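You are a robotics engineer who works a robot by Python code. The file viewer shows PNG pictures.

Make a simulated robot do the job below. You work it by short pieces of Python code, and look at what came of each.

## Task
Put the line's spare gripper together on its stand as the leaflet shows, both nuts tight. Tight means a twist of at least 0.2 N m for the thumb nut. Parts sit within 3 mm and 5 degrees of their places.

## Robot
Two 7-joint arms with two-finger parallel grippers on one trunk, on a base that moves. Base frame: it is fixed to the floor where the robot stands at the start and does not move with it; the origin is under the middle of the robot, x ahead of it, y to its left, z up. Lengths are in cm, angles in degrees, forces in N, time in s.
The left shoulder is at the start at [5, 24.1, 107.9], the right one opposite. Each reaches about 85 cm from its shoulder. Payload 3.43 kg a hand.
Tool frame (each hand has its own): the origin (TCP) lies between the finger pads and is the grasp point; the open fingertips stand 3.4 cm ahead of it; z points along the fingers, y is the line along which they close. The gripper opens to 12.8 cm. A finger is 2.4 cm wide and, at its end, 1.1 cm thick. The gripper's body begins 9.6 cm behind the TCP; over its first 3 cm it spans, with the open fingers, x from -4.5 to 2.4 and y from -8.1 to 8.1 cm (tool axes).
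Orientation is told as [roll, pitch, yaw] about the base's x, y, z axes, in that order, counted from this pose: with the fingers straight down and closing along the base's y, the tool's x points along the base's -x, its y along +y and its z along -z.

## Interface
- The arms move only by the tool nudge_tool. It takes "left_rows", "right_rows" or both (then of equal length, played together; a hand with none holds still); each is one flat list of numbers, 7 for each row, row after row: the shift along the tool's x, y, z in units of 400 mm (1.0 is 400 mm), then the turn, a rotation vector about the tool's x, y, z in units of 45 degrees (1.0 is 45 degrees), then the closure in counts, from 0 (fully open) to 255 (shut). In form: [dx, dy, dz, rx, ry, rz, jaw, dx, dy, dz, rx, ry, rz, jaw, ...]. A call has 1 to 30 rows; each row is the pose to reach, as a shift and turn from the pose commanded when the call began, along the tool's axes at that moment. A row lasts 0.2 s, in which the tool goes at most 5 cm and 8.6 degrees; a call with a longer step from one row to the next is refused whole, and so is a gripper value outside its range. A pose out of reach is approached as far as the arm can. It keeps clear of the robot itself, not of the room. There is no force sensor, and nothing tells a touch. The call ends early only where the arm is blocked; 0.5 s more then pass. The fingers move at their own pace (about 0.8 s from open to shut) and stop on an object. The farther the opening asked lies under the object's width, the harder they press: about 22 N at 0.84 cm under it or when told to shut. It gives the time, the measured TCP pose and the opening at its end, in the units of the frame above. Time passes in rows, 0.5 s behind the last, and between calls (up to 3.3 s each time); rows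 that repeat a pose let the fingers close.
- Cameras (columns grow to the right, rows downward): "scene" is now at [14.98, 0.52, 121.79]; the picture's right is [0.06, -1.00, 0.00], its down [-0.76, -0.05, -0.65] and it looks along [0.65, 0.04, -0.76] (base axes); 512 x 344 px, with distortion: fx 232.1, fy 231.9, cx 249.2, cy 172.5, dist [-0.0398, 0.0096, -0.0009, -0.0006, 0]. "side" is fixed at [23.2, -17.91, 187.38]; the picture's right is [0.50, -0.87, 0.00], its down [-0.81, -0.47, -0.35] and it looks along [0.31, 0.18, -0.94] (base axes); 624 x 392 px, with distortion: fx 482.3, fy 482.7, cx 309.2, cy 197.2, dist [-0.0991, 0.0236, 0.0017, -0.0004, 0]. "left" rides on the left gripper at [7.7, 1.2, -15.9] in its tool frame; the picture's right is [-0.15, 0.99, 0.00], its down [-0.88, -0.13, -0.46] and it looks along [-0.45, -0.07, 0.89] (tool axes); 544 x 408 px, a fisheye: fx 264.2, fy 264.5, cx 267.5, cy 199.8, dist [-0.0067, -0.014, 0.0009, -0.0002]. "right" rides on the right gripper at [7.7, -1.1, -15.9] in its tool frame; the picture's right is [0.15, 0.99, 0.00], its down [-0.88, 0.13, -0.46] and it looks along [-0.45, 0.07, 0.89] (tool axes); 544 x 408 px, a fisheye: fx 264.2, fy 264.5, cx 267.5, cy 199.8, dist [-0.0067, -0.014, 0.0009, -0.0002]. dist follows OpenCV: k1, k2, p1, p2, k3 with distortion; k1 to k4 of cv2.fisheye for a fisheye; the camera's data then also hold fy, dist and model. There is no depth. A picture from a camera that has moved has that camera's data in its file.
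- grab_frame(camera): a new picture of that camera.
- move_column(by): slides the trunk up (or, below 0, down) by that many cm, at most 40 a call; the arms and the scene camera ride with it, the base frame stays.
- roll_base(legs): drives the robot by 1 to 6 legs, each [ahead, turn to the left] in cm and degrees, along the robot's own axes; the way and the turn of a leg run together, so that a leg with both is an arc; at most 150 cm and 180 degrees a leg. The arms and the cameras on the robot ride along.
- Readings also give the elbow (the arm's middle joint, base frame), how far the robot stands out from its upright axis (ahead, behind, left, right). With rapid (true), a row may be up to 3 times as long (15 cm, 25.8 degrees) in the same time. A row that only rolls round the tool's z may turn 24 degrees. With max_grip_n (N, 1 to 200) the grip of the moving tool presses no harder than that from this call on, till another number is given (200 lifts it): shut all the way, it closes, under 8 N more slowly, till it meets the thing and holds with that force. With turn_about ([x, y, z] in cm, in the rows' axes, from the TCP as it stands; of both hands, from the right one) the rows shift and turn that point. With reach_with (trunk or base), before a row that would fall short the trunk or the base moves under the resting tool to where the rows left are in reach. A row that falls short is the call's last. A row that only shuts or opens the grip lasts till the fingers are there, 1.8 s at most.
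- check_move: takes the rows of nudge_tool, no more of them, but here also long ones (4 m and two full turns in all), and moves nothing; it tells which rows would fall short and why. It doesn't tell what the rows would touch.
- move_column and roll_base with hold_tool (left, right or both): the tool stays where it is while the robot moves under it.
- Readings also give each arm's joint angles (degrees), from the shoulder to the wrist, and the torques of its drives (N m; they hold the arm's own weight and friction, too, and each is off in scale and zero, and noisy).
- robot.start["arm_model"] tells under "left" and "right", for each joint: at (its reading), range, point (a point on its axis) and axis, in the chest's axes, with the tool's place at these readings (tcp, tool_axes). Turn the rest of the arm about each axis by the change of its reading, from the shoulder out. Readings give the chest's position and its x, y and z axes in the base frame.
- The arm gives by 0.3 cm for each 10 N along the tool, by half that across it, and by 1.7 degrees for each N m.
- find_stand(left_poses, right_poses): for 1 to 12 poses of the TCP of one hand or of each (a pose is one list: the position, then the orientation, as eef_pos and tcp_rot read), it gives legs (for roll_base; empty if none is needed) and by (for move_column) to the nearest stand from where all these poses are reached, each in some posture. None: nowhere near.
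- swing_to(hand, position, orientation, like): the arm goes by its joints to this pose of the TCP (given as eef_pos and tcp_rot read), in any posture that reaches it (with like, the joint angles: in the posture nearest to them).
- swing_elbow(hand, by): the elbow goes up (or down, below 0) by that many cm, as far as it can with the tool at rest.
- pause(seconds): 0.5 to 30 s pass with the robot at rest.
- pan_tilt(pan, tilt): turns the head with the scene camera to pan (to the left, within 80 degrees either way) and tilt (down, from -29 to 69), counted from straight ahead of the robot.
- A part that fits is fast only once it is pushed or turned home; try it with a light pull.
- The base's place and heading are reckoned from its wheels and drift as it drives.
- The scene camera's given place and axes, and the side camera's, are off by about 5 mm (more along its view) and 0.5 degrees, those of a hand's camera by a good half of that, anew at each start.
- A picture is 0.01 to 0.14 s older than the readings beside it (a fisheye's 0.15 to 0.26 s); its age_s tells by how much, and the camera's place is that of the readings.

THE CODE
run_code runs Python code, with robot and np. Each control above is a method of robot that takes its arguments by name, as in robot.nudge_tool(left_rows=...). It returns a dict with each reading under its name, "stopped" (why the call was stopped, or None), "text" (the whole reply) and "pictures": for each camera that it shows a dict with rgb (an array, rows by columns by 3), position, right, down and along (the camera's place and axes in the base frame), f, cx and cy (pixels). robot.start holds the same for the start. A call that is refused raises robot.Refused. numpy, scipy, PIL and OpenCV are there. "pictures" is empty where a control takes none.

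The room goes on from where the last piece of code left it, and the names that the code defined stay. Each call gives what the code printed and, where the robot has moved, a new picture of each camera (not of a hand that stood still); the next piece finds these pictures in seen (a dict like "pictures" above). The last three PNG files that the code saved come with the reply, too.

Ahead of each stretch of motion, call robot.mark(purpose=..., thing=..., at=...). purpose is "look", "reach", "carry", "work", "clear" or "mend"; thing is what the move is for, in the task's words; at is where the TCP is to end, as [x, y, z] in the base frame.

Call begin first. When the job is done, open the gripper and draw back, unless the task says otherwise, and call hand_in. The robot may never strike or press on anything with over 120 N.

Request:
begin()

```text
The code runs in /workdir/runs/start0.
time: 0.0
left_eef_pos: [30.34, 3.32, 108.62]
left_tcp_rot: [0.0, 0.0, 0.0]
left_gripper_width: 12.8
left_joint angles: [110.0, 14.5, -63.2, 103.6, -61.2, 114.1, -79.9]
left_joint torques: [7.98, 0.52, 6.4, -1.27, 0.09, 0.04, -0.05]
left_elbow: [33.14, 30.21, 119.48]
right_eef_pos: [29.35, -23.03, 116.83]
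right_tcp_rot: [-0.1, -0.2, -0.2]
right_gripper_width: 12.82
right_joint angles: [-7.4, 137.8, 51.2, 104.0, -32.4, 104.2, -131.7]
right_joint torques: [4.46, 3.76, 3.42, -3.89, -0.01, 0.04, 0.0]
right_elbow: [9.28, -43.67, 131.7]
trunk travel left (down, up): [-25.0, 15.1]
robot x, y, heading: [-0.24, 0.37, 0.2]
stands out: [39.7, 28.0, 36.3, 51.2]
chest position: [0.04, -0.06, 107.79]
chest axes: [[1.0, 0.0, 0.0], [0.0, 1.0, 0.0], [0.0, 0.0, 1.0]]
head pan, tilt: [3.7, 49.2]
at 0 s; pictures: scene, right, left, side
```

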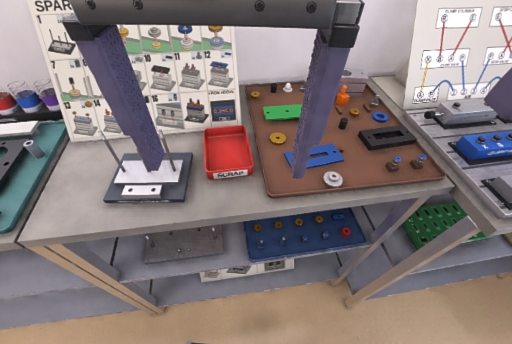

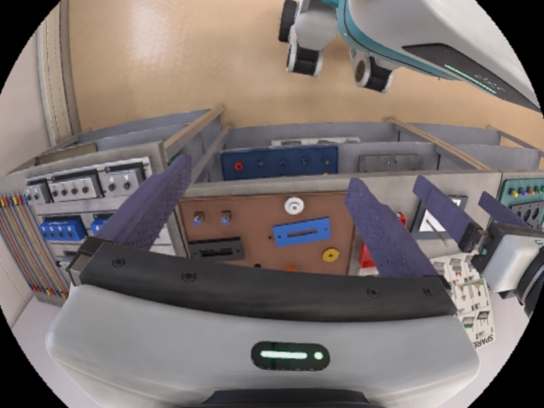

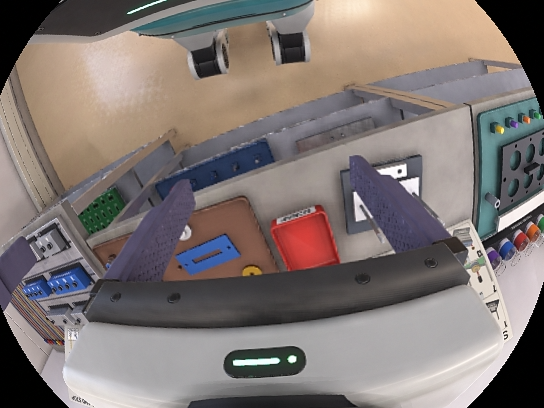

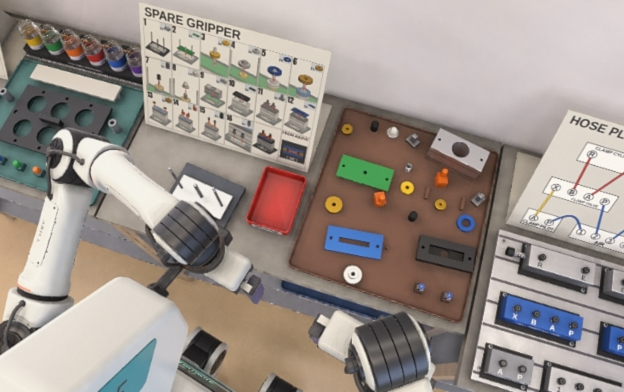

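```python
from PIL import Image
import cv2, os
print(os.getcwd())
S=robot.start
print(S.keys())
for k,p in S['pictures'].items():
    print(k,{a:(b if a!='rgb' else b.shape) for a,b in p.items()})
def crop(p,box,scale,name,interp=cv2.INTER_CUBIC):
    im=p['rgb'] if isinstance(p,dict) else p
    x0,y0,x1,y1=box
    c=im[y0:y1,x0:x1]
    c=cv2.resize(c,None,fx=scale,fy=scale,interpolation=interp)
    Image.fromarray(c).save(name)
crop(S['pictures']['side'],(130,0,340,180),6,'a.png')
crop(S['pictures']['side'],(280,90,510,330),5,'b.png')
crop(S['pictures']['scene'],(20,0,260,220),5,'c.png')
print(S['arm_model'])
```

```text
/workdir/runs/start0
dict_keys(['stopped', 'text', 'time', 'left_eef_pos', 'left_tcp_rot', 'left_gripper_width', 'left_joint angles', 'left_joint torques', 'left_elbow', 'right_eef_pos', 'right_tcp_rot', 'right_gripper_width', 'right_joint angles', 'right_joint torques', 'right_elbow', 'trunk travel left (down, up)', 'robot x, y, heading', 'stands out', 'chest position', 'chest axes', 'head pan, tilt', 'pictures', 'arm_model'])
scene {'position': array([ 14.98,   0.52, 121.79]), 'right': array([ 0.0649, -0.9979,  0.    ]), 'down': array([-0.7558, -0.0491, -0.6529]), 'along': array([ 0.6516,  0.0424, -0.7574]), 'f': 232.1, 'cx': 249.2, 'cy': 172.5, 'fy': 231.9, 'dist': array([-0.0398,  0.0096, -0.0009, -0.0006,  0.    ]), 'model': 'radial', 'age_s': 0.048, 'rgb': (344, 512, 3)}
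right {'position': array([ 21.62, -24.14, 132.84]), 'right': array([-0.1452,  0.9894,  0.0013]), 'down': array([0.8806, 0.1286, 0.4562]), 'along': array([ 0.4511,  0.0675, -0.8899]), 'f': 264.2, 'cx': 267.5, 'cy': 199.8, 'fy': 264.5, 'dist': array([-0.0067, -0.014 ,  0.0009, -0.0002]), 'model': 'fisheye', 'age_s': 0.202, 'rgb': (408, 544, 3)}
left {'position': array([ 22.65,   4.35, 124.72]), 'right': array([ 1.470e-01,  9.891e-01, -1.000e-04]), 'down': array([ 0.8796, -0.1307,  0.4573]), 'along': array([ 0.4523, -0.0673, -0.8893]), 'f': 264.2, 'cx': 267.5, 'cy': 199.8, 'fy': 264.5, 'dist': array([-0.0067, -0.014 ,  0.0009, -0.0002]), 'model': 'fisheye', 'age_s': 0.155, 'rgb': (408, 544, 3)}
side {'position': array([ 23.2 , -17.91, 187.38]), 'right': array([ 0.4974, -0.8675,  0.    ]), 'down': array([-0.8113, -0.4651, -0.3542]), 'along': array([ 0.3073,  0.1762, -0.9352]), 'f': 482.3, 'cx': 309.2, 'cy': 197.2, 'fy': 482.7, 'dist': array([-0.0991,  0.0236,  0.0017, -0.0004,  0.    ]), 'model': 'radial', 'age_s': 0.096, 'rgb': (392, 624, 3)}
{'left': {'at': [110.04, 14.49, -63.19, 103.59, -61.25, 114.07, -79.92], 'range': [[-66.0, 170.0], [-23.0, 147.0], [-147.0, 147.0], [2.0, 144.0], [-164.0, 164.0], [-115.0, 115.0], [-172.0, 172.0]], 'point': [[5.0, 17.68, 0.0], [5.0, 24.12, 0.0], [13.46, 26.44, 3.09], [33.31, 30.14, 11.29], [33.57, 21.6, 16.08], [30.3, 3.26, 24.41], [30.31, 3.26, 18.91]], 'axis': [[0.0, -1.0, 0.0], [-0.3427, 0.0, 0.9395], [-0.9096, -0.2502, -0.3318], [0.4119, -0.4366, -0.7998], [0.16, 0.8987, -0.4082], [0.9846, -0.1748, 0.001], [-0.0009, 0.0006, 1.0]], 'slides': [False, False, False, False, False, False, False], 'tcp': [30.32, 3.25, 0.81], 'tool_axes': [[-1.0, -0.0001, -0.0009], [-0.0001, 1.0, -0.0006], [0.0009, -0.0006, -1.0]]}, 'right': {'at': [-7.43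, 137.82, 51.16, 104.01, -32.36, 104.19, -131.7], 'range': [[-66.0, 170.0], [-23.0, 147.0], [-147.0, 147.0], [2.0, 144.0], [-164.0, 164.0], [-115.0, 115.0], [-172.0, 172.0]], 'point': [[5.0, -17.67, 0.0], [5.0, -24.11, 0.0], [5.89, -30.36, 6.83], [9.35, -43.78, 23.65], [16.07, -37.86, 27.66], [29.24, -23.12, 32.69], [29.25, -23.12, 27.19]], 'axis': [[0.0, -1.0, 0.0], [-0.9916, 0.0, 0.1293], [0.0958, -0.6715, 0.7348], [-0.7179, 0.4648, 0.5183], [0.6458, 0.7226, 0.2465], [-0.7455, 0.6665, -0.0005], [0.0013, 0.0007, -1.0]], 'slides': [False, False, False, False, False, False, False], 'tcp': [29.27, -23.11, 9.09], 'tool_axes': [[-1.0, 0.0018, -0.0013], [0.0018, 1.0, 0.0007], [0.0013, 0.0007, -1.0]]}}
at 0 s; pictures: a.png, b.png, c.png
```

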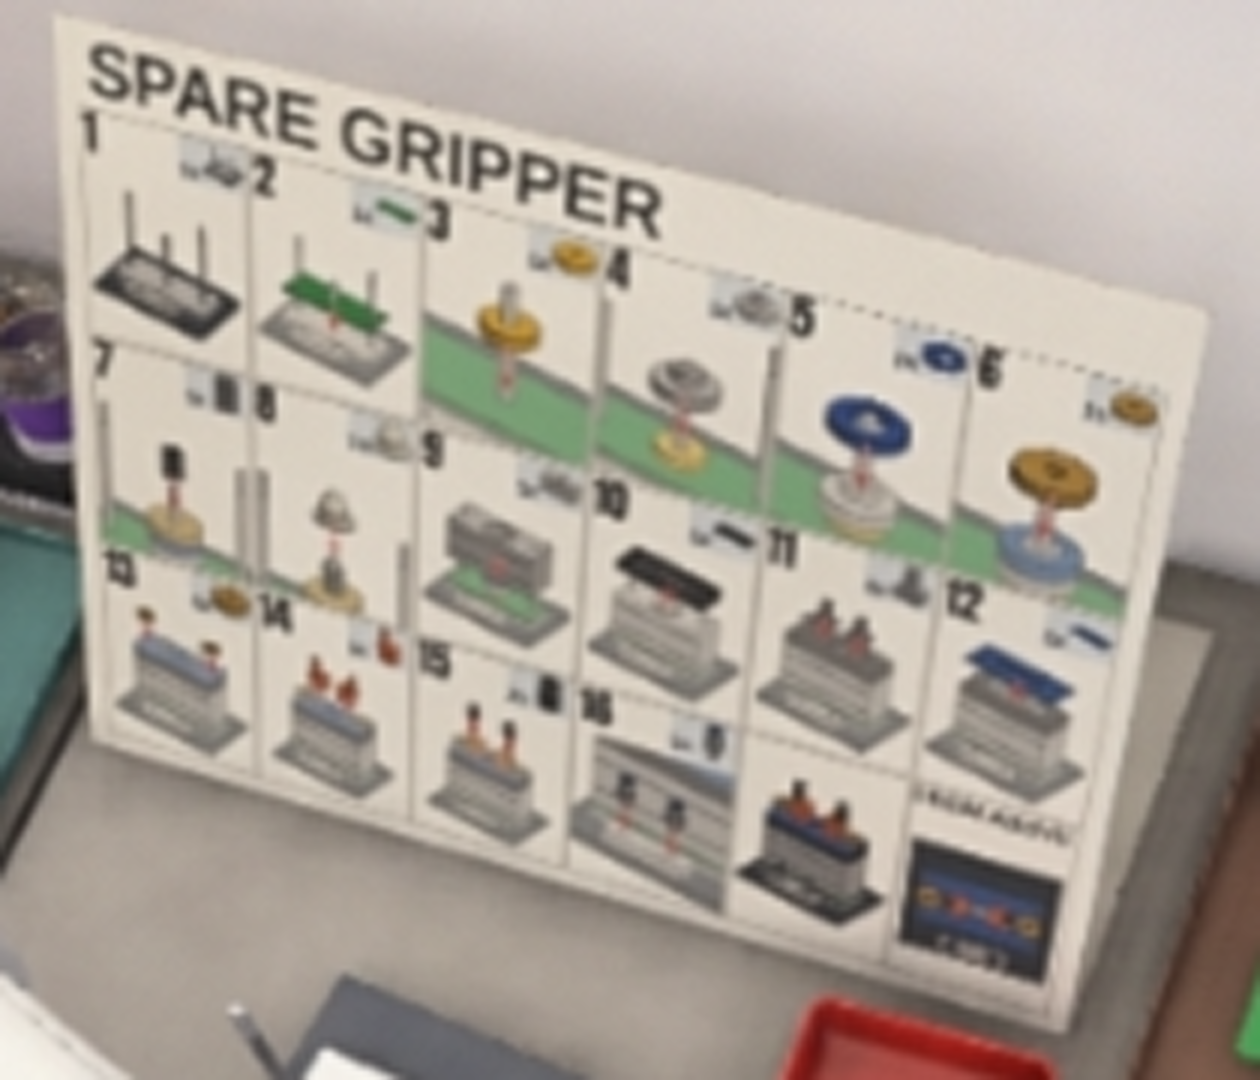

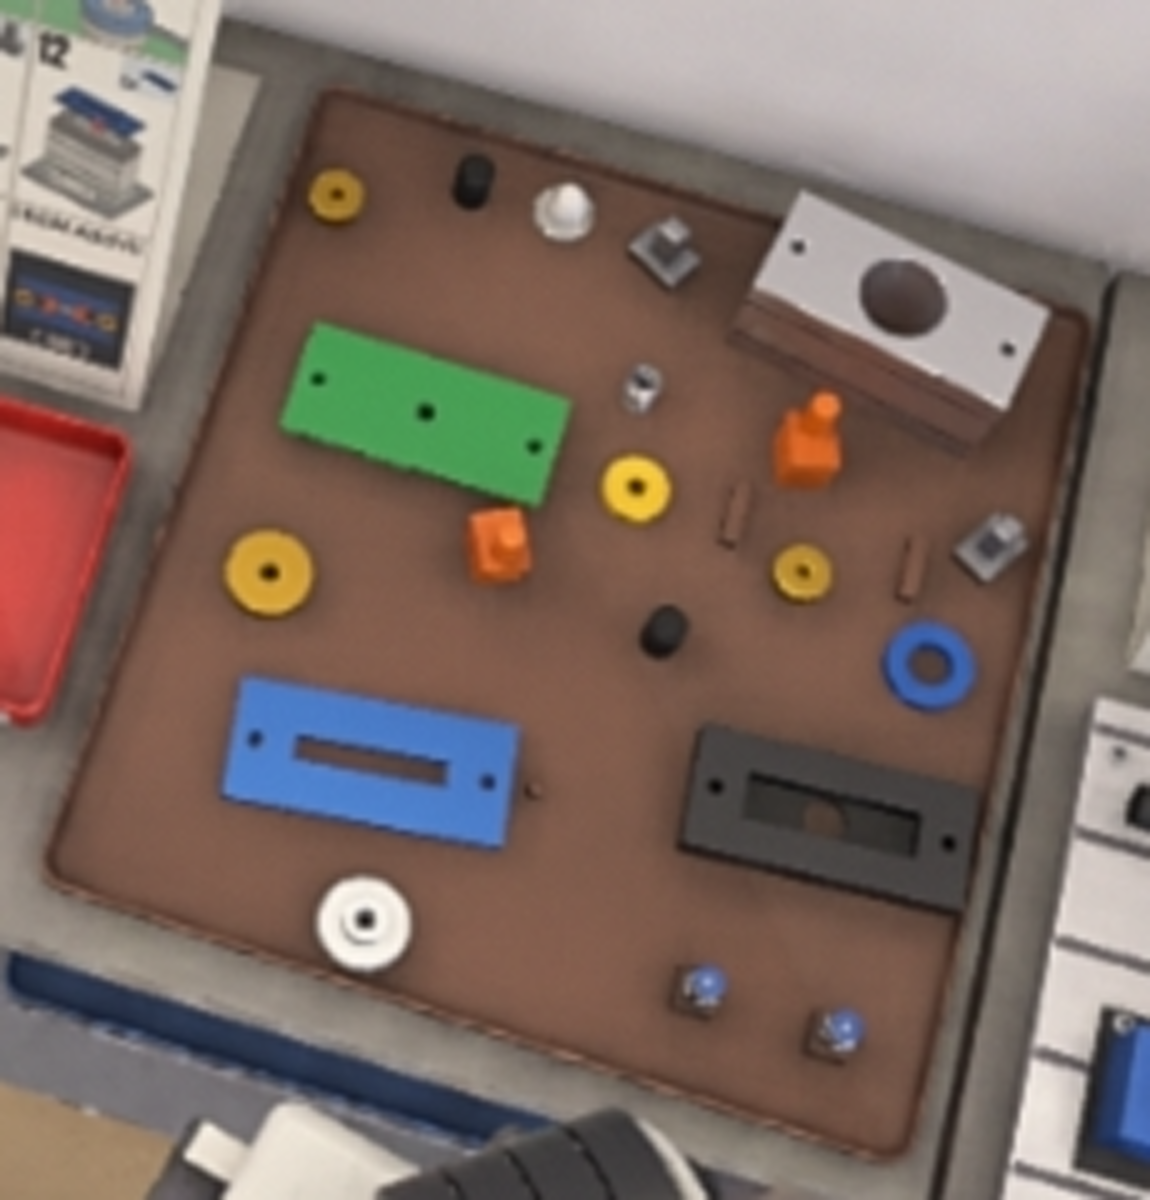

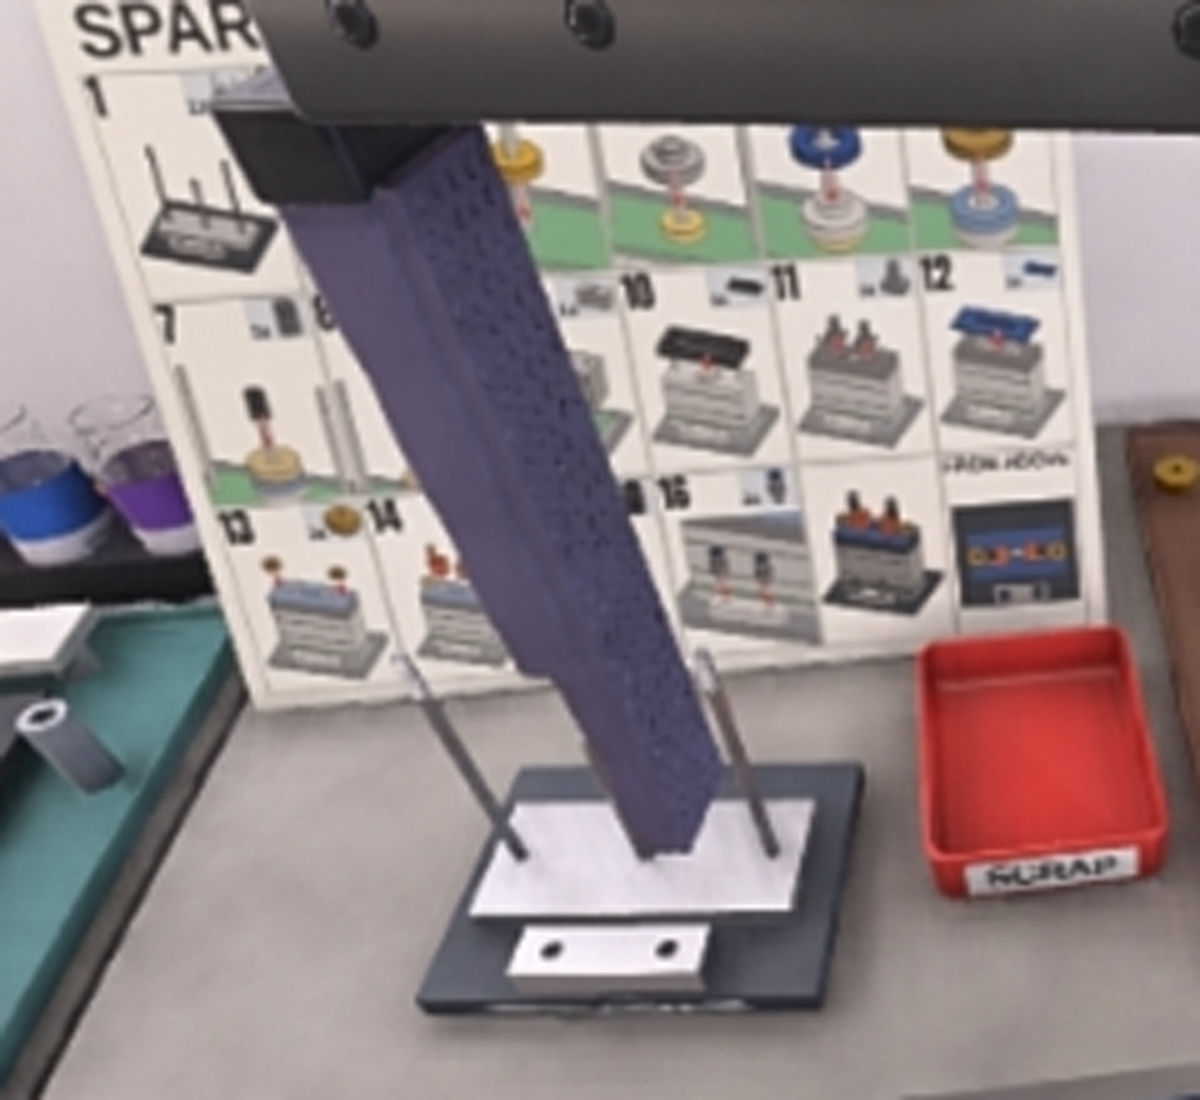

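```python
import time
from scipy.spatial.transform import Rotation as Rot
from scipy.optimize import least_squares
np.set_printoptions(precision=2,suppress=True,linewidth=150)
def Kmat(p): return np.array([[p['f'],0,p['cx']],[0,p['fy'],p['cy']],[0,0,1.]])
def Rcam(p):
    R=np.array([p['right'],p['down'],p['along']],float)
    u,s,vt=np.linalg.svd(R); return u@vt
def ray(p,uv):
    uv=np.array(uv,float).reshape(-1,1,2)
    if p['model']=='fisheye':
        n=cv2.fisheye.undistortPoints(uv,Kmat(p),np.array(p['dist'],float))
    else:
        n=cv2.undistortPointsIter(uv,Kmat(p),np.array(p['dist'],float),None,None,(3,50,1e-9))
    n=n.reshape(-1,2); d=np.c_[n,np.ones(len(n))]@Rcam(p)
    d/=np.linalg.norm(d,axis=1)[:,None]
    return d if len(d)>1 else d[0]
def proj(p,X):
    X=np.array(X,float); one=X.ndim==1
    c=(X.reshape(-1,3)-p['position'])@Rcam(p).T
    k=p['dist']
    if p['model']=='fisheye':
        r=np.hypot(c[:,0],c[:,1]); th=np.arctan2(r,c[:,2])
        td=th*(1+k[0]*th**2+k[1]*th**4+k[2]*th**6+k[3]*th**8)
        x=c[:,0]/np.maximum(r,1e-9)*td; y=c[:,1]/np.maximum(r,1e-9)*td
    else:
        a=c[:,0]/c[:,2]; b=c[:,1]/c[:,2]; r2=a*a+b*b
        g=1+k[0]*r2+k[1]*r2**2+k[4]*r2**3
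        x=a*g+2*k[2]*a*b+k[3]*(r2+2*a*a); y=b*g+k[2]*(r2+2*b*b)+2*k[3]*a*b
    o=np.c_[x*p['f']+p['cx'],y*p['fy']+p['cy']]
    return o[0] if one else o
def onz(p,uv,z):
    d=ray(p,uv)
    if d.ndim==1: return p['position']+d*(z-p['position'][2])/d[2]
    return p['position']+d*((z-p['position'][2])/d[:,2])[:,None]
def tri(obs):
    A=np.zeros((3,3));b=np.zeros(3)
    for p,uv in obs:
        d=ray(p,uv);M=np.eye(3)-np.outer(d,d);A+=M;b+=M@p['position']
    X=np.linalg.solve(A,b)
    return X,[np.round(proj(p,X)-np.array(uv),1).tolist() for p,uv in obs]
P0=S['pictures']
def zoom(p,box,scale,name,marks=None,grid=10,gamma=1.0):
    im=p['rgb']; x0,y0,x1,y1=[int(v) for v in box]
    x0=max(x0,0);y0=max(y0,0);x1=min(x1,im.shape[1]);y1=min(y1,im.shape[0])
    c=cv2.resize(im[y0:y1,x0:x1],None,fx=scale,fy=scale,interpolation=cv2.INTER_CUBIC).copy()
    if gamma!=1: c=(255*(c/255.)**gamma).astype(np.uint8)
    f=lambda u,v:(int(round((u-x0+0.5)*scale-0.5)),int(round((v-y0+0.5)*scale-0.5)))
    if grid:
        for u in range((x0//grid+1)*grid,x1,grid):
            a=f(u,y0); cv2.line(c,(a[0],0),(a[0],8),(255,255,0),1); cv2.putText(c,str(u),(a[0]-12,20),0,0.4,(255,255,0),1)
        for v in range((y0//grid+1)*grid,y1,grid):
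            a=f(x0,v); cv2.line(c,(0,a[1]),(8,a[1]),(255,255,0),1); cv2.putText(c,str(v),(10,a[1]+4),0,0.4,(255,255,0),1)
    if marks is not None:
        for m in marks:
            m=np.array(m)
            if m.ndim==1: cv2.drawMarker(c,f(*m),(0,255,255),cv2.MARKER_CROSS,10,1)
            else: cv2.polylines(c,[np.array([f(*q) for q in m])],False,(0,255,255),1)
    if name: Image.fromarray(c).save(name)
    return c
zoom(P0['scene'],(235,65,455,205),6,'a.png')
zoom(P0['side'],(150,150,310,245),8,'b.png')
zoom(P0['right'],(170,180,400,290),6,'c.png')
```

```text
at 0 s; pictures: a.png, b.png, c.png
```

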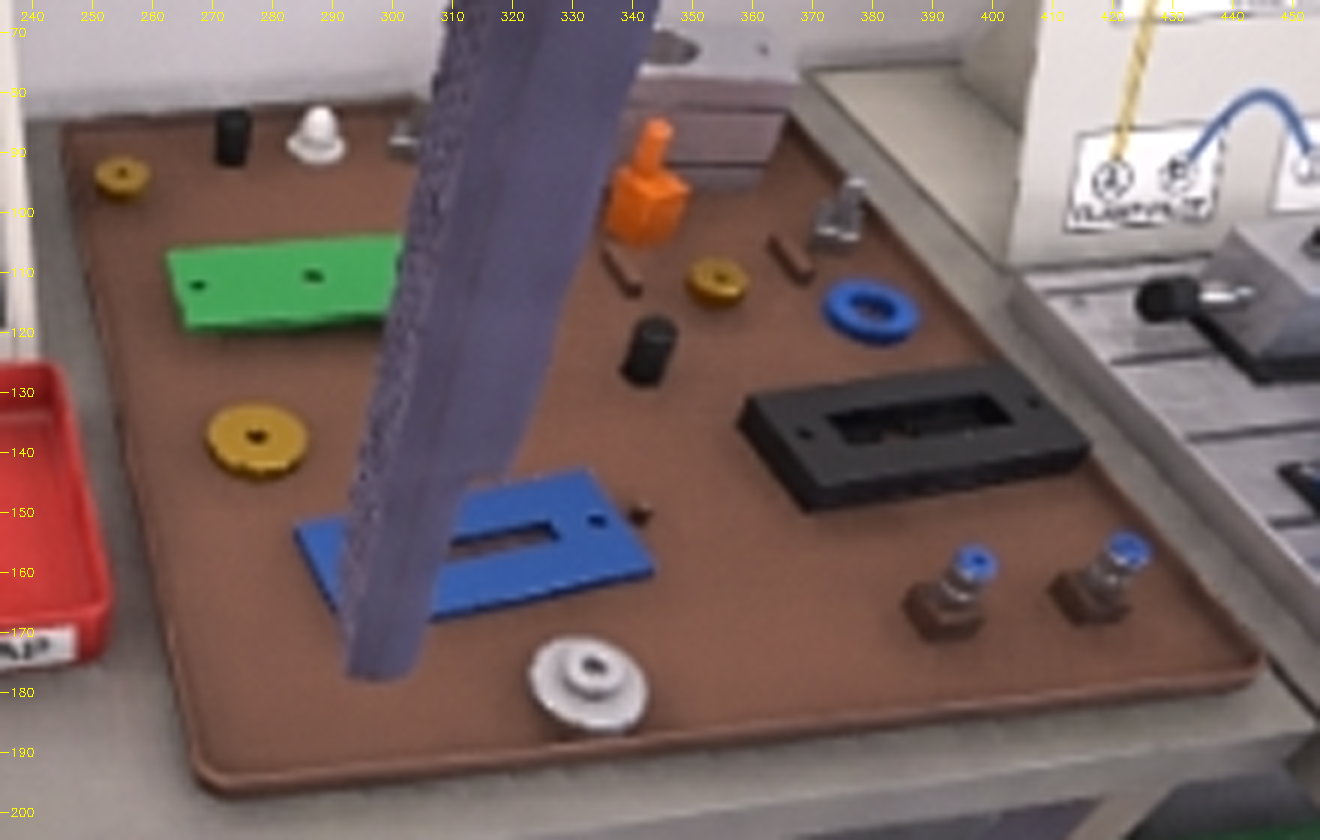

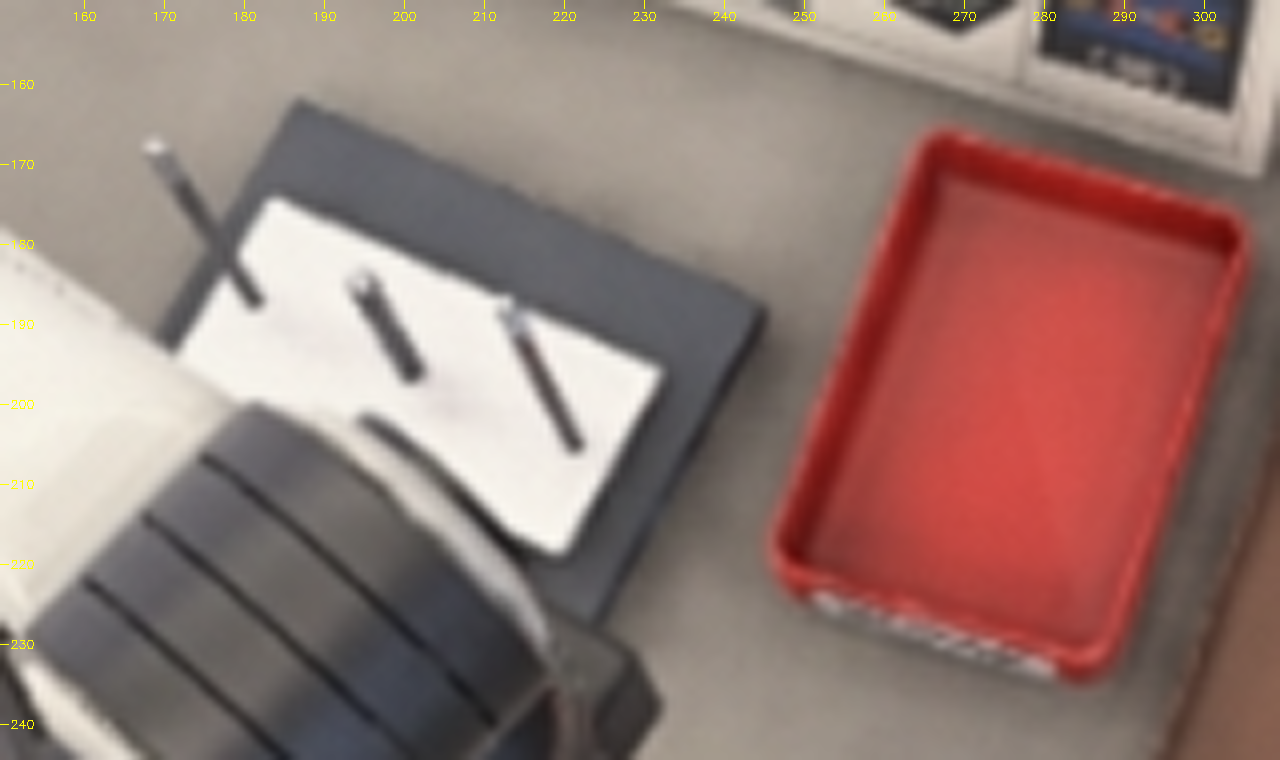

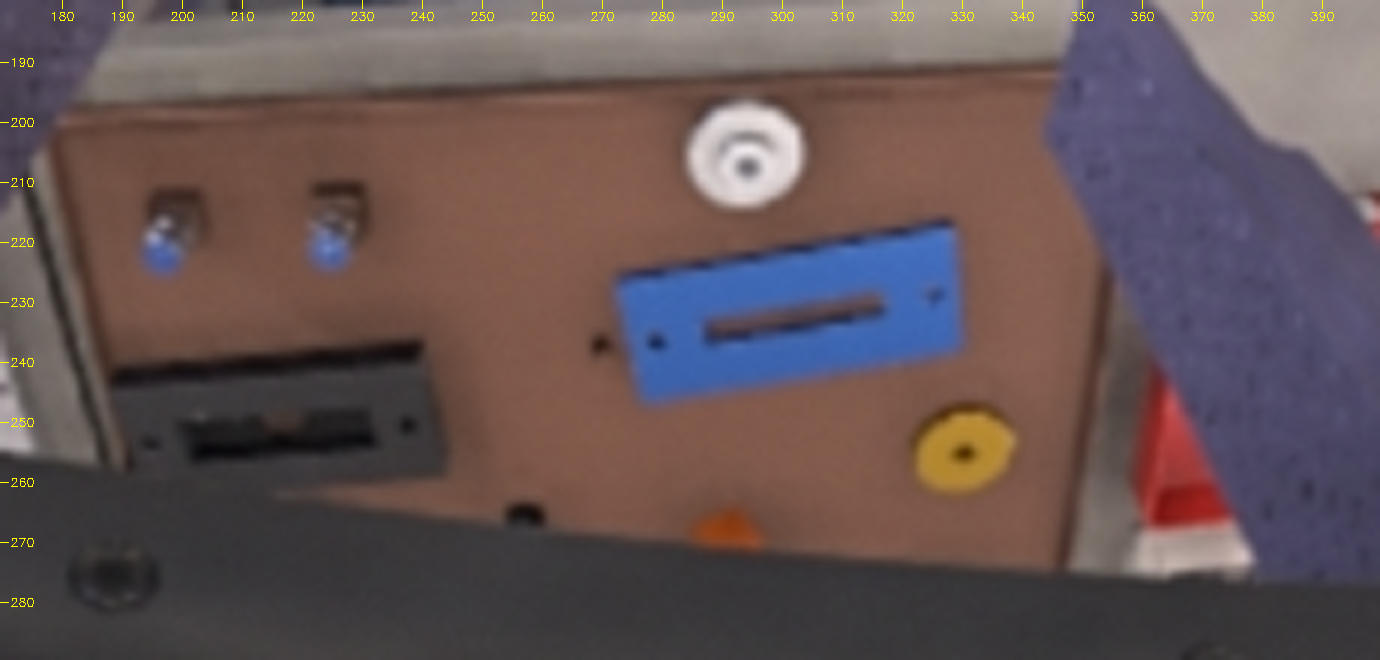

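```python
def uz(x,y,x0,y0,s): return (x0+(x+0.5)/s-0.5, y0+(y+0.5)/s-0.5)
sd=lambda x,y:(P0['side'],uz(x,y,280,90,5))
sc=lambda x,y:(P0['scene'],uz(x,y,235,65,6))
rt=lambda x,y:(P0['right'],uz(x,y,170,180,6))
sd2=lambda x,y:(P0['side'],uz(x,y,150,150,8))
sc2=lambda x,y:(P0['scene'],uz(x,y,20,0,5))
sd3=lambda x,y:(P0['side'],uz(x,y,130,0,6))
pts={
'piston':[sd(365,918),sc(594,665),rt(748,166)],
'golddisk':[sd(269,572),sc(257,436),rt(964,453)],
'blueR':[sd(488,781),sc(597,520),rt(656,342)],
'blueL':[sd(255,738),rt(935,295)],
'peg':[sd(533,791),sc(639,512),rt(601,345)],
'blackL':[sd(715,786),sc(805,433),rt(408,425)],
'blackR':[sd(948,843),sc(1033,402),rt(151,442)],
'fit1':[sd(708,983),sc(975,562),rt(330,250)],
'fit2':[sd(845,1026),sc(1129,549),rt(162,256)],
'greenL':[sd(318,379),sc(197,286)],
'greenC':[sd(426,411),sc(313,276)],
'nut1':[sd(337,194),sc(122,173)],
'nut2':[sd(803,571),sc(718,277)],
'ring':[sd(930,664),sc(871,305)],
'cap1':[sd(477,170),sc(233,117)],
'cap2':[sd(668,622),sc(655,327)],
'cone':[sd(571,192),sc(320,112)],
'orange2':[sd(825,405),sc(657,126)],
'bodyR':[sd(1008,349),sc(763,49)],
'slider2':[sd(1010,525),sc(855,183)],
'trayFL':[sd(50,875),sc(205,785)],
'trayFR':[sd(900,1155),sc(1258,672)],
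'trayBL':[sd(325,93),sc(65,125)],
'rodLtop':[sd2(154,148),sc2(402,660)],
'rodRtop':[sd2(508,308),sc2(702,655)],
'rodLbot':[sd2(256,302),sc2(521,855)],
'rodRbot':[sd2(576,447),sc2(773,851)],
'rodCbot':[sd2(414,376),sc2(648,855)],
'plateBR':[sd2(664,371),sc2(814,801)],
'plateFR':[sd2(563,555),sc2(797,910)],
'baseBR':[sd2(765,308),sc2(862,765)],
'leafBR':[sd3(1068,1030),sc2(1108,635)],
'leafBL':[sd3(95,740),sc2(255,708)],
'leafTL':[sd3(55,15),],
'leaf12':[sd3(962,603),sc2(935,272)],
'leaf1':[sd3(92,132),sc2(97,95)],
}
for k,o in pts.items():
    if len(o)>1:
        X,e=tri(o); print(k,X,e)
```

```text
piston [ 46.41 -15.02  85.54] [[-1.1, -1.6], [1.3, 0.4], [-0.6, -0.5]]
golddisk [58.22 -3.78 85.  ] [[-1.4, -1.1], [1.2, 0.2], [-0.4, -0.2]]
blueR [ 54.67 -16.81  84.6 ] [[-1.3, -1.5], [1.1, 0.2], [-0.7, -0.6]]
blueL [50.64 -7.34 85.97] [[-0.9, 0.1], [-0.8, 0.4]]
peg [ 55.38 -18.72  84.32] [[-1.3, -1.7], [1.4, 0.6], [-0.5, -0.2]]
blackL [ 59.1  -25.59  85.7 ] [[-1.2, -1.7], [1.1, 0.3], [-0.7, -0.5]]
blackR [ 61.81 -35.64  85.69] [[-1.3, -1.4], [0.6, 0.2], [-1.1, -0.4]]
fit1 [ 50.85 -28.88  86.99] [[-1.2, -2.0], [1.2, 0.3], [-0.9, -0.9]]
fit2 [ 52.05 -34.81  86.94] [[-0.9, -1.7], [0.8, -0.0], [-0.8, -1.0]]
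greenL [67.55 -1.27 85.48] [[-1.2, -1.1], [1.3, 0.5]]
greenC [68.62 -6.41 85.52] [[-1.0, -1.1], [1.2, 0.5]]
nut1 [76.45  2.51 85.69] [[-1.1, -0.9], [1.1, 0.4]]
nut2 [ 70.41 -24.98  85.16] [[-0.8, -1.3], [1.1, 0.6]]
ring [ 69.51 -31.91  84.63] [[-0.8, -1.5], [1.2, 0.7]]
cap1 [80.48 -2.84 86.63] [[-1.1, -1.0], [1.2, 0.4]]
cap2 [ 64.63 -20.59  86.37] [[-0.9, -1.4], [1.3, 0.7]]
cone [81.85 -7.26 86.33] [[-1.0, -1.0], [1.1, 0.4]]
orange2 [ 76.3  -22.24  89.21] [[-1.0, -1.4], [1.3, 0.6]]
bodyR [ 82.55 -28.38  90.15] [[-0.9, -1.3], [1.1, 0.5]]
slider2 [ 76.42 -32.29  86.76] [[-0.6, -1.0], [0.9, 0.4]]
trayFL [41.64 -2.06 83.82] [[-1.3, -1.7], [2.1, 1.1]]
trayFR [ 48.97 -39.9   83.91] [[-0.2, -0.8], [0.7, 0.5]]
trayBL [81.16  5.66 85.54] [[-1.1, -0.8], [1.0, 0.3]]
rodLtop [44.04 27.76 96.79] [[-0.7, -0.0], [0.9, -0.1]]
rodRtop [44.94 17.38 96.72] [[-1.3, -0.4], [1.6, 0.1]]
rodLbot [43.84 27.46 86.96] [[-1.1, -0.1], [1.3, -0.1]]
rodRbot [44.83 17.3  86.77] [[-1.3, -0.5], [1.6, 0.1]]
rodCbot [44.29 22.36 86.8 ] [[-1.1, -0.3], [1.4, -0.0]]
plateBR [48.06 16.54 86.36] [[-1.3, -0.6], [1.5, 0.2]]
plateFR [42.09 15.8  86.51] [[-0.7, -0.3], [0.9, 0.1]]
baseBR [51.4  15.44 85.28] [[-1.2, -0.6], [1.4, 0.2]]
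leafBR [62.56  5.38 84.3 ] [[-1.1, -0.8], [1.2, 0.4]]
leafBL [53.61 45.86 85.23] [[-0.9, 0.0], [1.0, -0.1]]
leaf12 [69.09 13.46 99.61] [[-1.4, -0.7], [1.5, 0.4]]
leaf1 [ 66.66  47.38 107.34] [[-0.9, -0.0], [1.1, 0.1]]
at 0 s; pictures: none, as the robot has not moved
```

```python
zoom(P0['right'],(200,0,544,200),4,'a.png',grid=20)
zoom(P0['left'],(60,0,500,230),3,'b.png',grid=20)
zoom(P0['scene'],(0,170,512,344),3,'c.png',grid=20)
for name,pose in {'body':[81,-23.5,90,0,0,90],'body2':[81,-23.5,90,0,0,-90],'cone':[82,-7,88,0,0,0]}.items():
    try: print(name,robot.find_stand(right_poses=[pose]))
    except Exception as e: print(name,e)
try: print(robot.find_stand(right_poses=[[81,-23.5,90,0,0,90],[82,-7,88,0,0,0],[44.3,22.4,100,0,0,90],[44.3,22.4,90,0,0,0],[52,-35,88,0,0,0],[76.5,2.5,88,0,0,0]]))
except Exception as e: print(e)
```

```text
body {'stopped': None, 'text': 'legs: [[0.0, -63.4], [16.77, 0.0], [0.0, 123.4]]\nby: 0.0', 'legs': [[0.0, -63.4], [16.77, 0.0], [0.0, 123.4]], 'by': 0.0, 'pictures': {}}
body2 {'stopped': None, 'text': 'legs: [[0.0, -63.4], [16.77, 0.0], [0.0, 123.4]]\nby: 0.0', 'legs': [[0.0, -63.4], [16.77, 0.0], [0.0, 123.4]], 'by': 0.0, 'pictures': {}}
cone {'stopped': None, 'text': 'legs: [[7.5, 0.0], [0.0, 60.0]]\nby: 0.0', 'legs': [[7.5, 0.0], [0.0, 60.0]], 'by': 0.0, 'pictures': {}}
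{'stopped': None, 'text': 'legs: [[0.0, -45.0], [10.61, 0.0], [0.0, 105.0]]\nby: 0.0', 'legs': [[0.0, -45.0], [10.61, 0.0], [0.0, 105.0]], 'by': 0.0, 'pictures': {}}
at 0 s; pictures: scene, side, a.png, b.png, c.png
```

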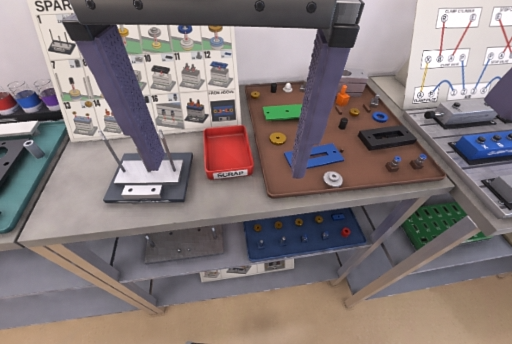

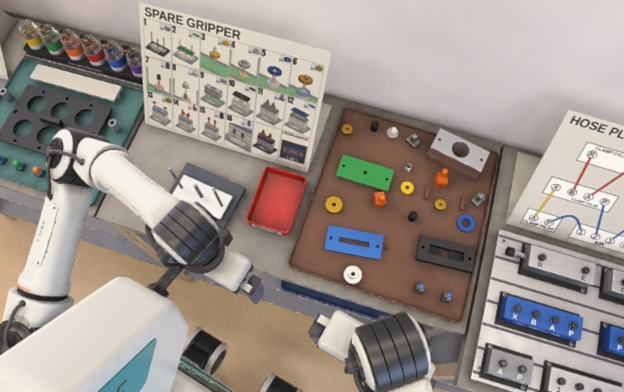

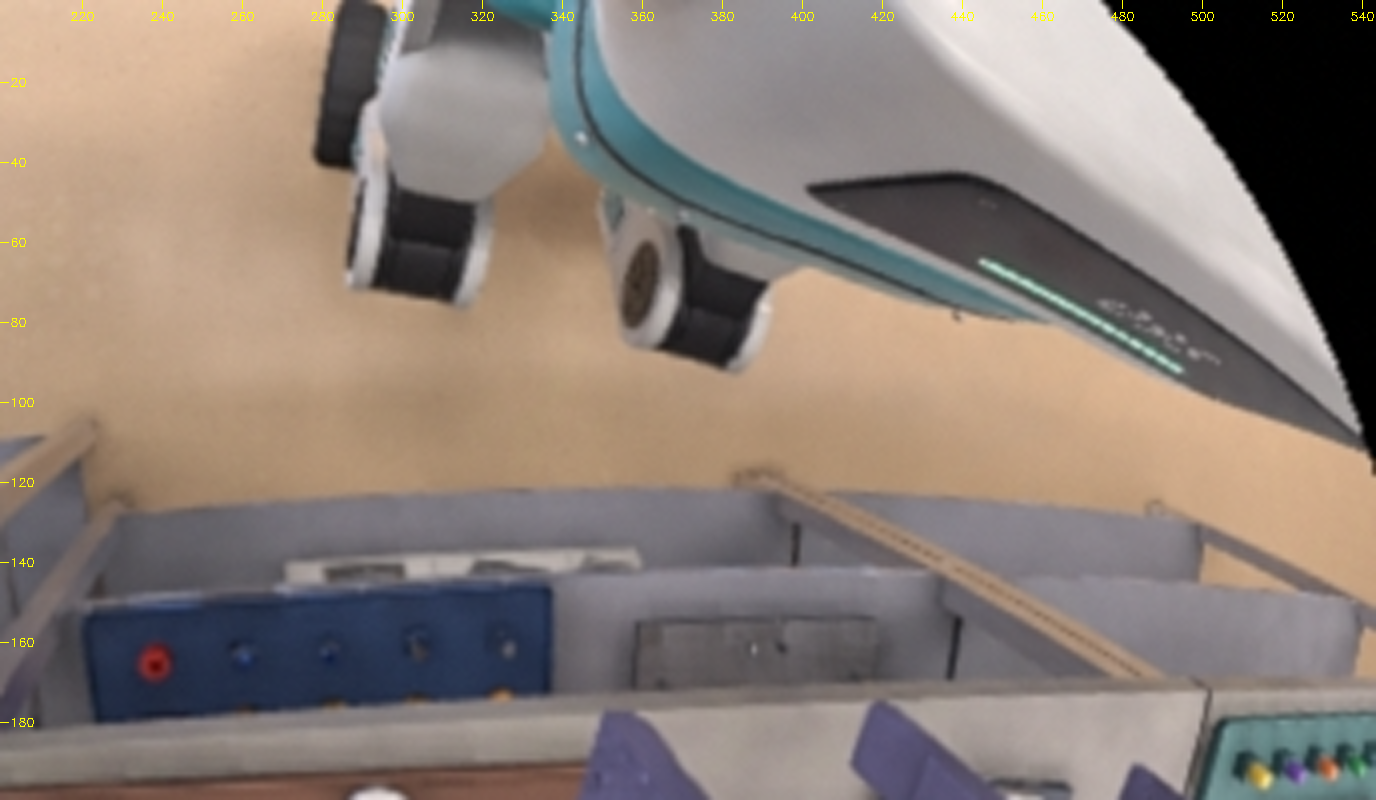

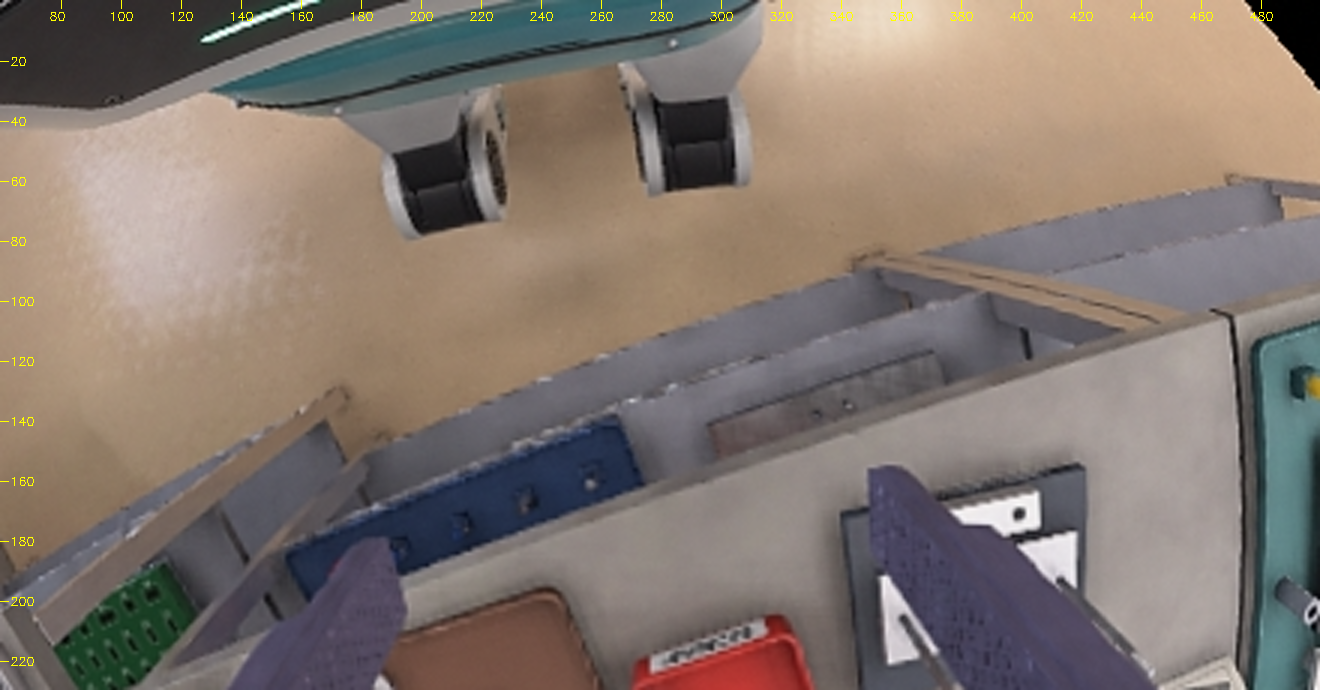

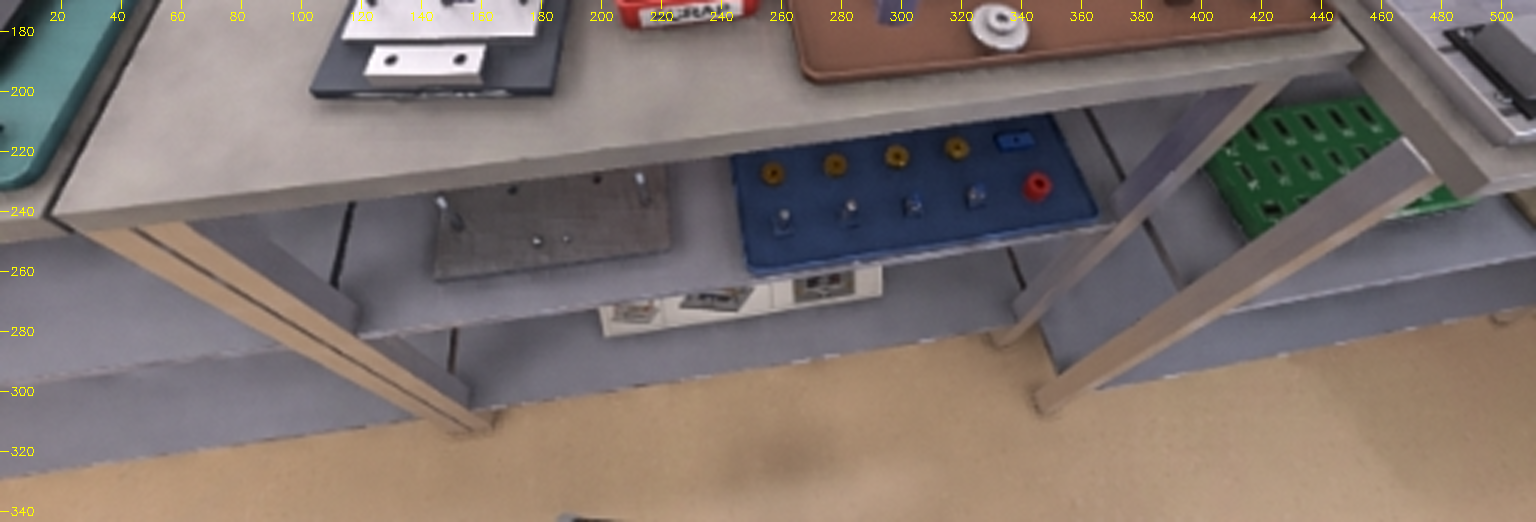

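```python
ra=lambda x,y:(P0['right'],uz(x,y,200,0,4))
lb=lambda x,y:(P0['left'],uz(x,y,60,0,3))
sc3=lambda x,y:(P0['scene'],uz(x,y,0,170,3))
for k,o in {'kneeR_out':[ra(355,288),lb(410,238)],'kneeR_in':[ra(467,307),lb(500,220)],'kneeL_in':[ra(645,350),lb(655,195)],'kneeL_out':[ra(738,372),lb(745,185)],
 'legR':[ra(120,505),lb(380,440),sc3(1000,340)],'legR2':[ra(85,425),lb(340,395),sc3(1045,410)],'legL':[ra(760,478),lb(870,258),sc3(475,428)],
 'tableFL':[ra(1207,690),lb(1228,315),sc3(52,215)],'bluetrayFL':[ra(550,587),lb(615,418),sc3(748,270)],'chestdot':[ra(684,216),lb(338,111)]}.items():
    print(k,*tri(o))
print('tableFR',onz(*sc3(1362,47),84), 'right table corner',onz(*sc3(1487,182),84))
print('wheel',onz(*ra(330,160),8),onz(*ra(350,0),16))
AM=S['arm_model']
def fk(hand,q):
    m=AM[hand]; R=np.eye(3); t=np.zeros(3); pts=[]
    for i in range(7):
        a=np.array(m['axis'][i]);a=a/np.linalg.norm(a);p=np.array(m['point'][i])
        pts.append(R@p+t)
        Ri=Rot.from_rotvec(a*np.radians(q[i]-m['at'][i])).as_matrix()
        t=R@(p-Ri@p)+t; R=R@Ri
    return R@np.array(m['tcp'])+t, R@np.array(m['tool_axes']).T, np.array(pts)
for q4 in (2,10,20,30,50,104,144):
    q=list(AM['right']['at']);q[3]=q4
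    t,R,p=fk('right',q);print(q4,np.linalg.norm(p[5]-p[1]))
```

```text
kneeR_out [ 19.67 -17.38  42.59] [[-0.1, 0.7], [-0.1, -0.7]]
kneeR_in [19.67 -7.86 42.43] [[-0.2, 1.1], [-0.2, -1.2]]
kneeL_in [19.77  7.85 43.82] [[-0.2, 0.9], [-0.1, -1.0]]
kneeL_out [19.59 16.79 44.14] [[-0.3, 1.3], [-0.2, -1.6]]
legR [ 49.26 -38.76   3.56] [[0.2, 0.2], [1.6, -0.8], [2.1, -0.3]]
legR2 [ 40.22 -44.64   1.34] [[-0.1, 0.6], [1.1, -2.0], [1.6, -1.2]]
legL [30.95 40.69  6.81] [[0.1, 0.7], [1.0, -0.9], [1.5, 0.0]]
tableFL [28.67 41.29 84.67] [[-0.1, 0.6], [0.6, -1.3], [1.4, -0.2]]
bluetrayFL [40.28  1.49 52.31] [[0.4, 0.5], [2.0, -0.8], [2.4, 0.1]]
chestdot [14.33 -7.57 88.39] [[-0.2, 0.7], [-0.1, -0.9]]
tableFR [ 46.67 -40.59  84.  ] right table corner [ 36.43 -43.09  84.  ]
wheel [  3.84 -19.92   8.  ] [-14.23 -20.86  16.  ]
2 61.06618552416683
10 61.1216773589218
20 60.77250917713542
30 59.96095186449359
50 56.978872071489505
104 40.712624323980044
144 22.668807355890813
at 0 s; pictures: none, as the robot has not moved
```

```python
R0=np.diag([-1.,1,-1])
def Rrpy(rpy): return Rot.from_euler('xyz',rpy,degrees=True).as_matrix()@R0
def rpyR(R): return Rot.from_matrix(R@R0.T).as_euler('xyz',degrees=True)
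def Rz(a): return Rot.from_euler('z',a,degrees=True).as_matrix()
AX={h:np.array(AM[h]['axis'])/np.linalg.norm(AM[h]['axis'],axis=1)[:,None] for h in AM}
PT={h:np.array(AM[h]['point']) for h in AM}
def rod(a,th):
    K=np.array([[0,-a[2],a[1]],[a[2],0,-a[0]],[-a[1],a[0],0]]); return np.eye(3)+np.sin(th)*K+(1-np.cos(th))*K@K
def fkj(hand,q):
    m=AM[hand]; R=np.eye(3); t=np.zeros(3); pts=[];axs=[]
    for i in range(7):
        a=AX[hand][i];p=PT[hand][i]
        pts.append(R@p+t);axs.append(R@a)
        Ri=rod(a,np.radians(q[i]-m['at'][i]))
        t=R@(p-Ri@p)+t; R=R@Ri
    tcp=R@np.array(m['tcp'])+t; pts=np.array(pts);axs=np.array(axs)
    J=np.r_[np.cross(axs,tcp-pts).T,axs.T*20]
    return tcp,R@np.array(m['tool_axes']).T,pts,J
def ik(hand,p,R,q0,center=0.0,it=60):
    rg=np.array(AM[hand]['range']);q=np.array(q0,float);mid=rg.mean(1);hw=(rg[:,1]-rg[:,0])/2
    for k in range(it):
        t,Rc,pts,J=fkj(hand,q)
        e=np.r_[p-t,20*Rot.from_matrix(R@Rc.T).as_rotvec()]
        Jp=J.T@np.linalg.inv(J@J.T+0.3*np.eye(6))
        dq=np.degrees(Jp@e)
        if center and k<it-10:
            g=-((q-mid)/hw)**7*center*20
            dq+=(np.eye(7)-np.linalg.pinv(J)@J)@g
        s=np.abs(dq).max()
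        if s>15: dq*=15/s
        q=np.clip(q+dq,rg[:,0],rg[:,1])
        if not center and np.linalg.norm(e)<0.02: break
    t,Rc,pts,J=fkj(hand,q)
    e=np.linalg.norm(np.r_[p-t,20*Rot.from_matrix(R@Rc.T).as_rotvec()])
    return q,e,np.minimum(q-rg[:,0],rg[:,1]-q).min(),pts
poses={'green':(68.6,-6.4,88,102),'piston':(46.4,-15,88,95),'gold':(58.2,-3.8,88,95),'blue':(52.7,-12,88,113),'black':(60.4,-30.6,88,105),'body':(81,-23.5,91,94),
'cone':(81.8,-7.3,88,12),'cap1':(80.5,-2.8,88,12),'nut1':(76.5,2.5,88,12),'sl2':(76.4,-32.3,88,60),'fit2':(52,-34.8,89,95),'fit1':(50.8,-28.9,89,95),
'standlo':(44.3,22.4,90,95),'standhi':(44.3,22.4,106,95),'nutA':(44,27.6,100,0),'nutB':(44,27.6,100,180),'pistonhi':(46.4,-15,100,95)}
def evalbase(bx,by,th,cz,verbose=False):
    out={}
    for k,(x,y,z,yaw) in poses.items():
        p=Rz(-th)@(np.array([x-bx,y-by,z-cz])); R=Rrpy([0,0,yaw-th])
        q,e,m,pts=ik('right',p,R,[20,100,40,80,-30,90,-131+(-1)*0+0] ,center=1,it=50) if False else ik('right',p,R,Q0(yaw-th),center=1,it=50)
        out[k]=(q,e,m,pts)
        if verbose: print(k,q.round(0),round(e,2),round(m,0),'elbow',(Rz(th)@pts[3]+[bx,by,cz]).round(0))
    return out
def Q0(yaw):
    q=np.array(AM['right']['at']); q[6]=(q[6]-yaw+180)%360-180; return q
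o=evalbase(7,0,35,115,True)
```

```text
green [-48. 132.  19.  93. -59.  55. 131.] 0.0 15.0 elbow [ 52. -25. 128.]
piston [ -37.   71.   35.  144. -102.  100.  163.] 1.0 0.0 elbow [ 38. -44. 107.]
gold [-39. 136.  14. 116. -66.  47. 159.] 0.0 11.0 elbow [ 50. -25. 131.]
blue [-15. 106.  -1. 132. -89.  68. 146.] 0.0 12.0 elbow [ 45. -39. 123.]
black [ -45.   63.   56.  110. -105.  103.  108.] 0.0 12.0 elbow [ 35. -45. 105.]
body [-55. 128.  10.  53. -39.  68.  96.] 0.0 11.0 elbow [ 53. -27. 124.]
cone [ -66.  142.   28.   47.  -42.   68. -167.] 5.49 0.0 elbow [ 55. -19. 123.]
cap1 [ -66.  145.   29.   49.  -42.   68. -161.] 5.76 0.0 elbow [ 55. -17. 124.]
nut1 [ -66.  147.   33.   59.  -48.   65. -150.] 3.25 0.0 elbow [ 55. -16. 124.]
sl2 [ -53.  100.   36.   64.  -76.   77. -172.] 18.48 0.0 elbow [ 48. -38. 118.]
fit2 [ -55.   47.   72.  123. -105.  109.  111.] 0.0 6.0 elbow [ 26. -46. 103.]
fit1 [ -54.   50.   66.  132. -104.  109.  125.] 0.0 6.0 elbow [ 28. -46. 103.]
standlo [-55. 147.  44. 105. -59.  47. 172.] 13.03 0.0 elbow [ 52. -17. 129.]
standhi [-45. 147.  59.  95. -47.  73. 172.] 11.06 0.0 elbow [ 50. -18. 133.]
nutA [-66. 147.  77.  89. -68.  82. -71.] 17.06 0.0 elbow [ 54. -15. 126.]
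nutB [-66. 147.  77.  89. -68.  82. 109.] 17.05 0.0 elbow [ 54. -15. 126.]
pistonhi [-38.  82.  64. 143. -72. 110. 170.] 0.0 1.0 elbow [ 42. -43. 113.]
at 0 s; pictures: none, as the robot has not moved
```

```python
Z={}
for h in ('left','right'):
    t,R,pts,J=fkj(h,np.zeros(7)); Z[h]=(t,R,pts,(J[3:]/20).T)
    print(h,t,'\n',R,'\n',pts,'\n',(J[3:]/20).T)
```

```text
left [  5.    24.11 -84.6 ] 
 [[-1.  0. -0.]
 [ 0.  1.  0.]
 [ 0.  0. -1.]] 
 [[  5.    17.68   0.  ]
 [  5.    24.12   0.  ]
 [  5.    24.11  -9.3 ]
 [  7.    24.11 -31.  ]
 [  5.01  24.11 -40.59]
 [  5.01  24.11 -61.  ]
 [  5.01  24.11 -66.5 ]] 
 [[ 0. -1.  0.]
 [ 1.  0.  0.]
 [-0.  0.  1.]
 [-0. -1. -0.]
 [ 0. -0.  1.]
 [ 0. -1. -0.]
 [ 0. -0.  1.]]
right [  5.   -24.1  -84.61] 
 [[-1.  0.  0.]
 [ 0.  1.  0.]
 [-0.  0. -1.]] 
 [[  5.   -17.67   0.  ]
 [  5.   -24.11   0.  ]
 [  5.   -24.1   -9.3 ]
 [  7.   -24.1  -31.  ]
 [  5.   -24.11 -40.61]
 [  5.   -24.11 -61.01]
 [  5.   -24.1  -66.51]] 
 [[ 0. -1.  0.]
 [-1.  0. -0.]
 [-0.  0. -1.]
 [ 0. -1. -0.]
 [ 0. -0. -1.]
 [ 0. -1. -0.]
 [ 0.  0. -1.]]
at 0 s; pictures: none, as the robot has not moved
```

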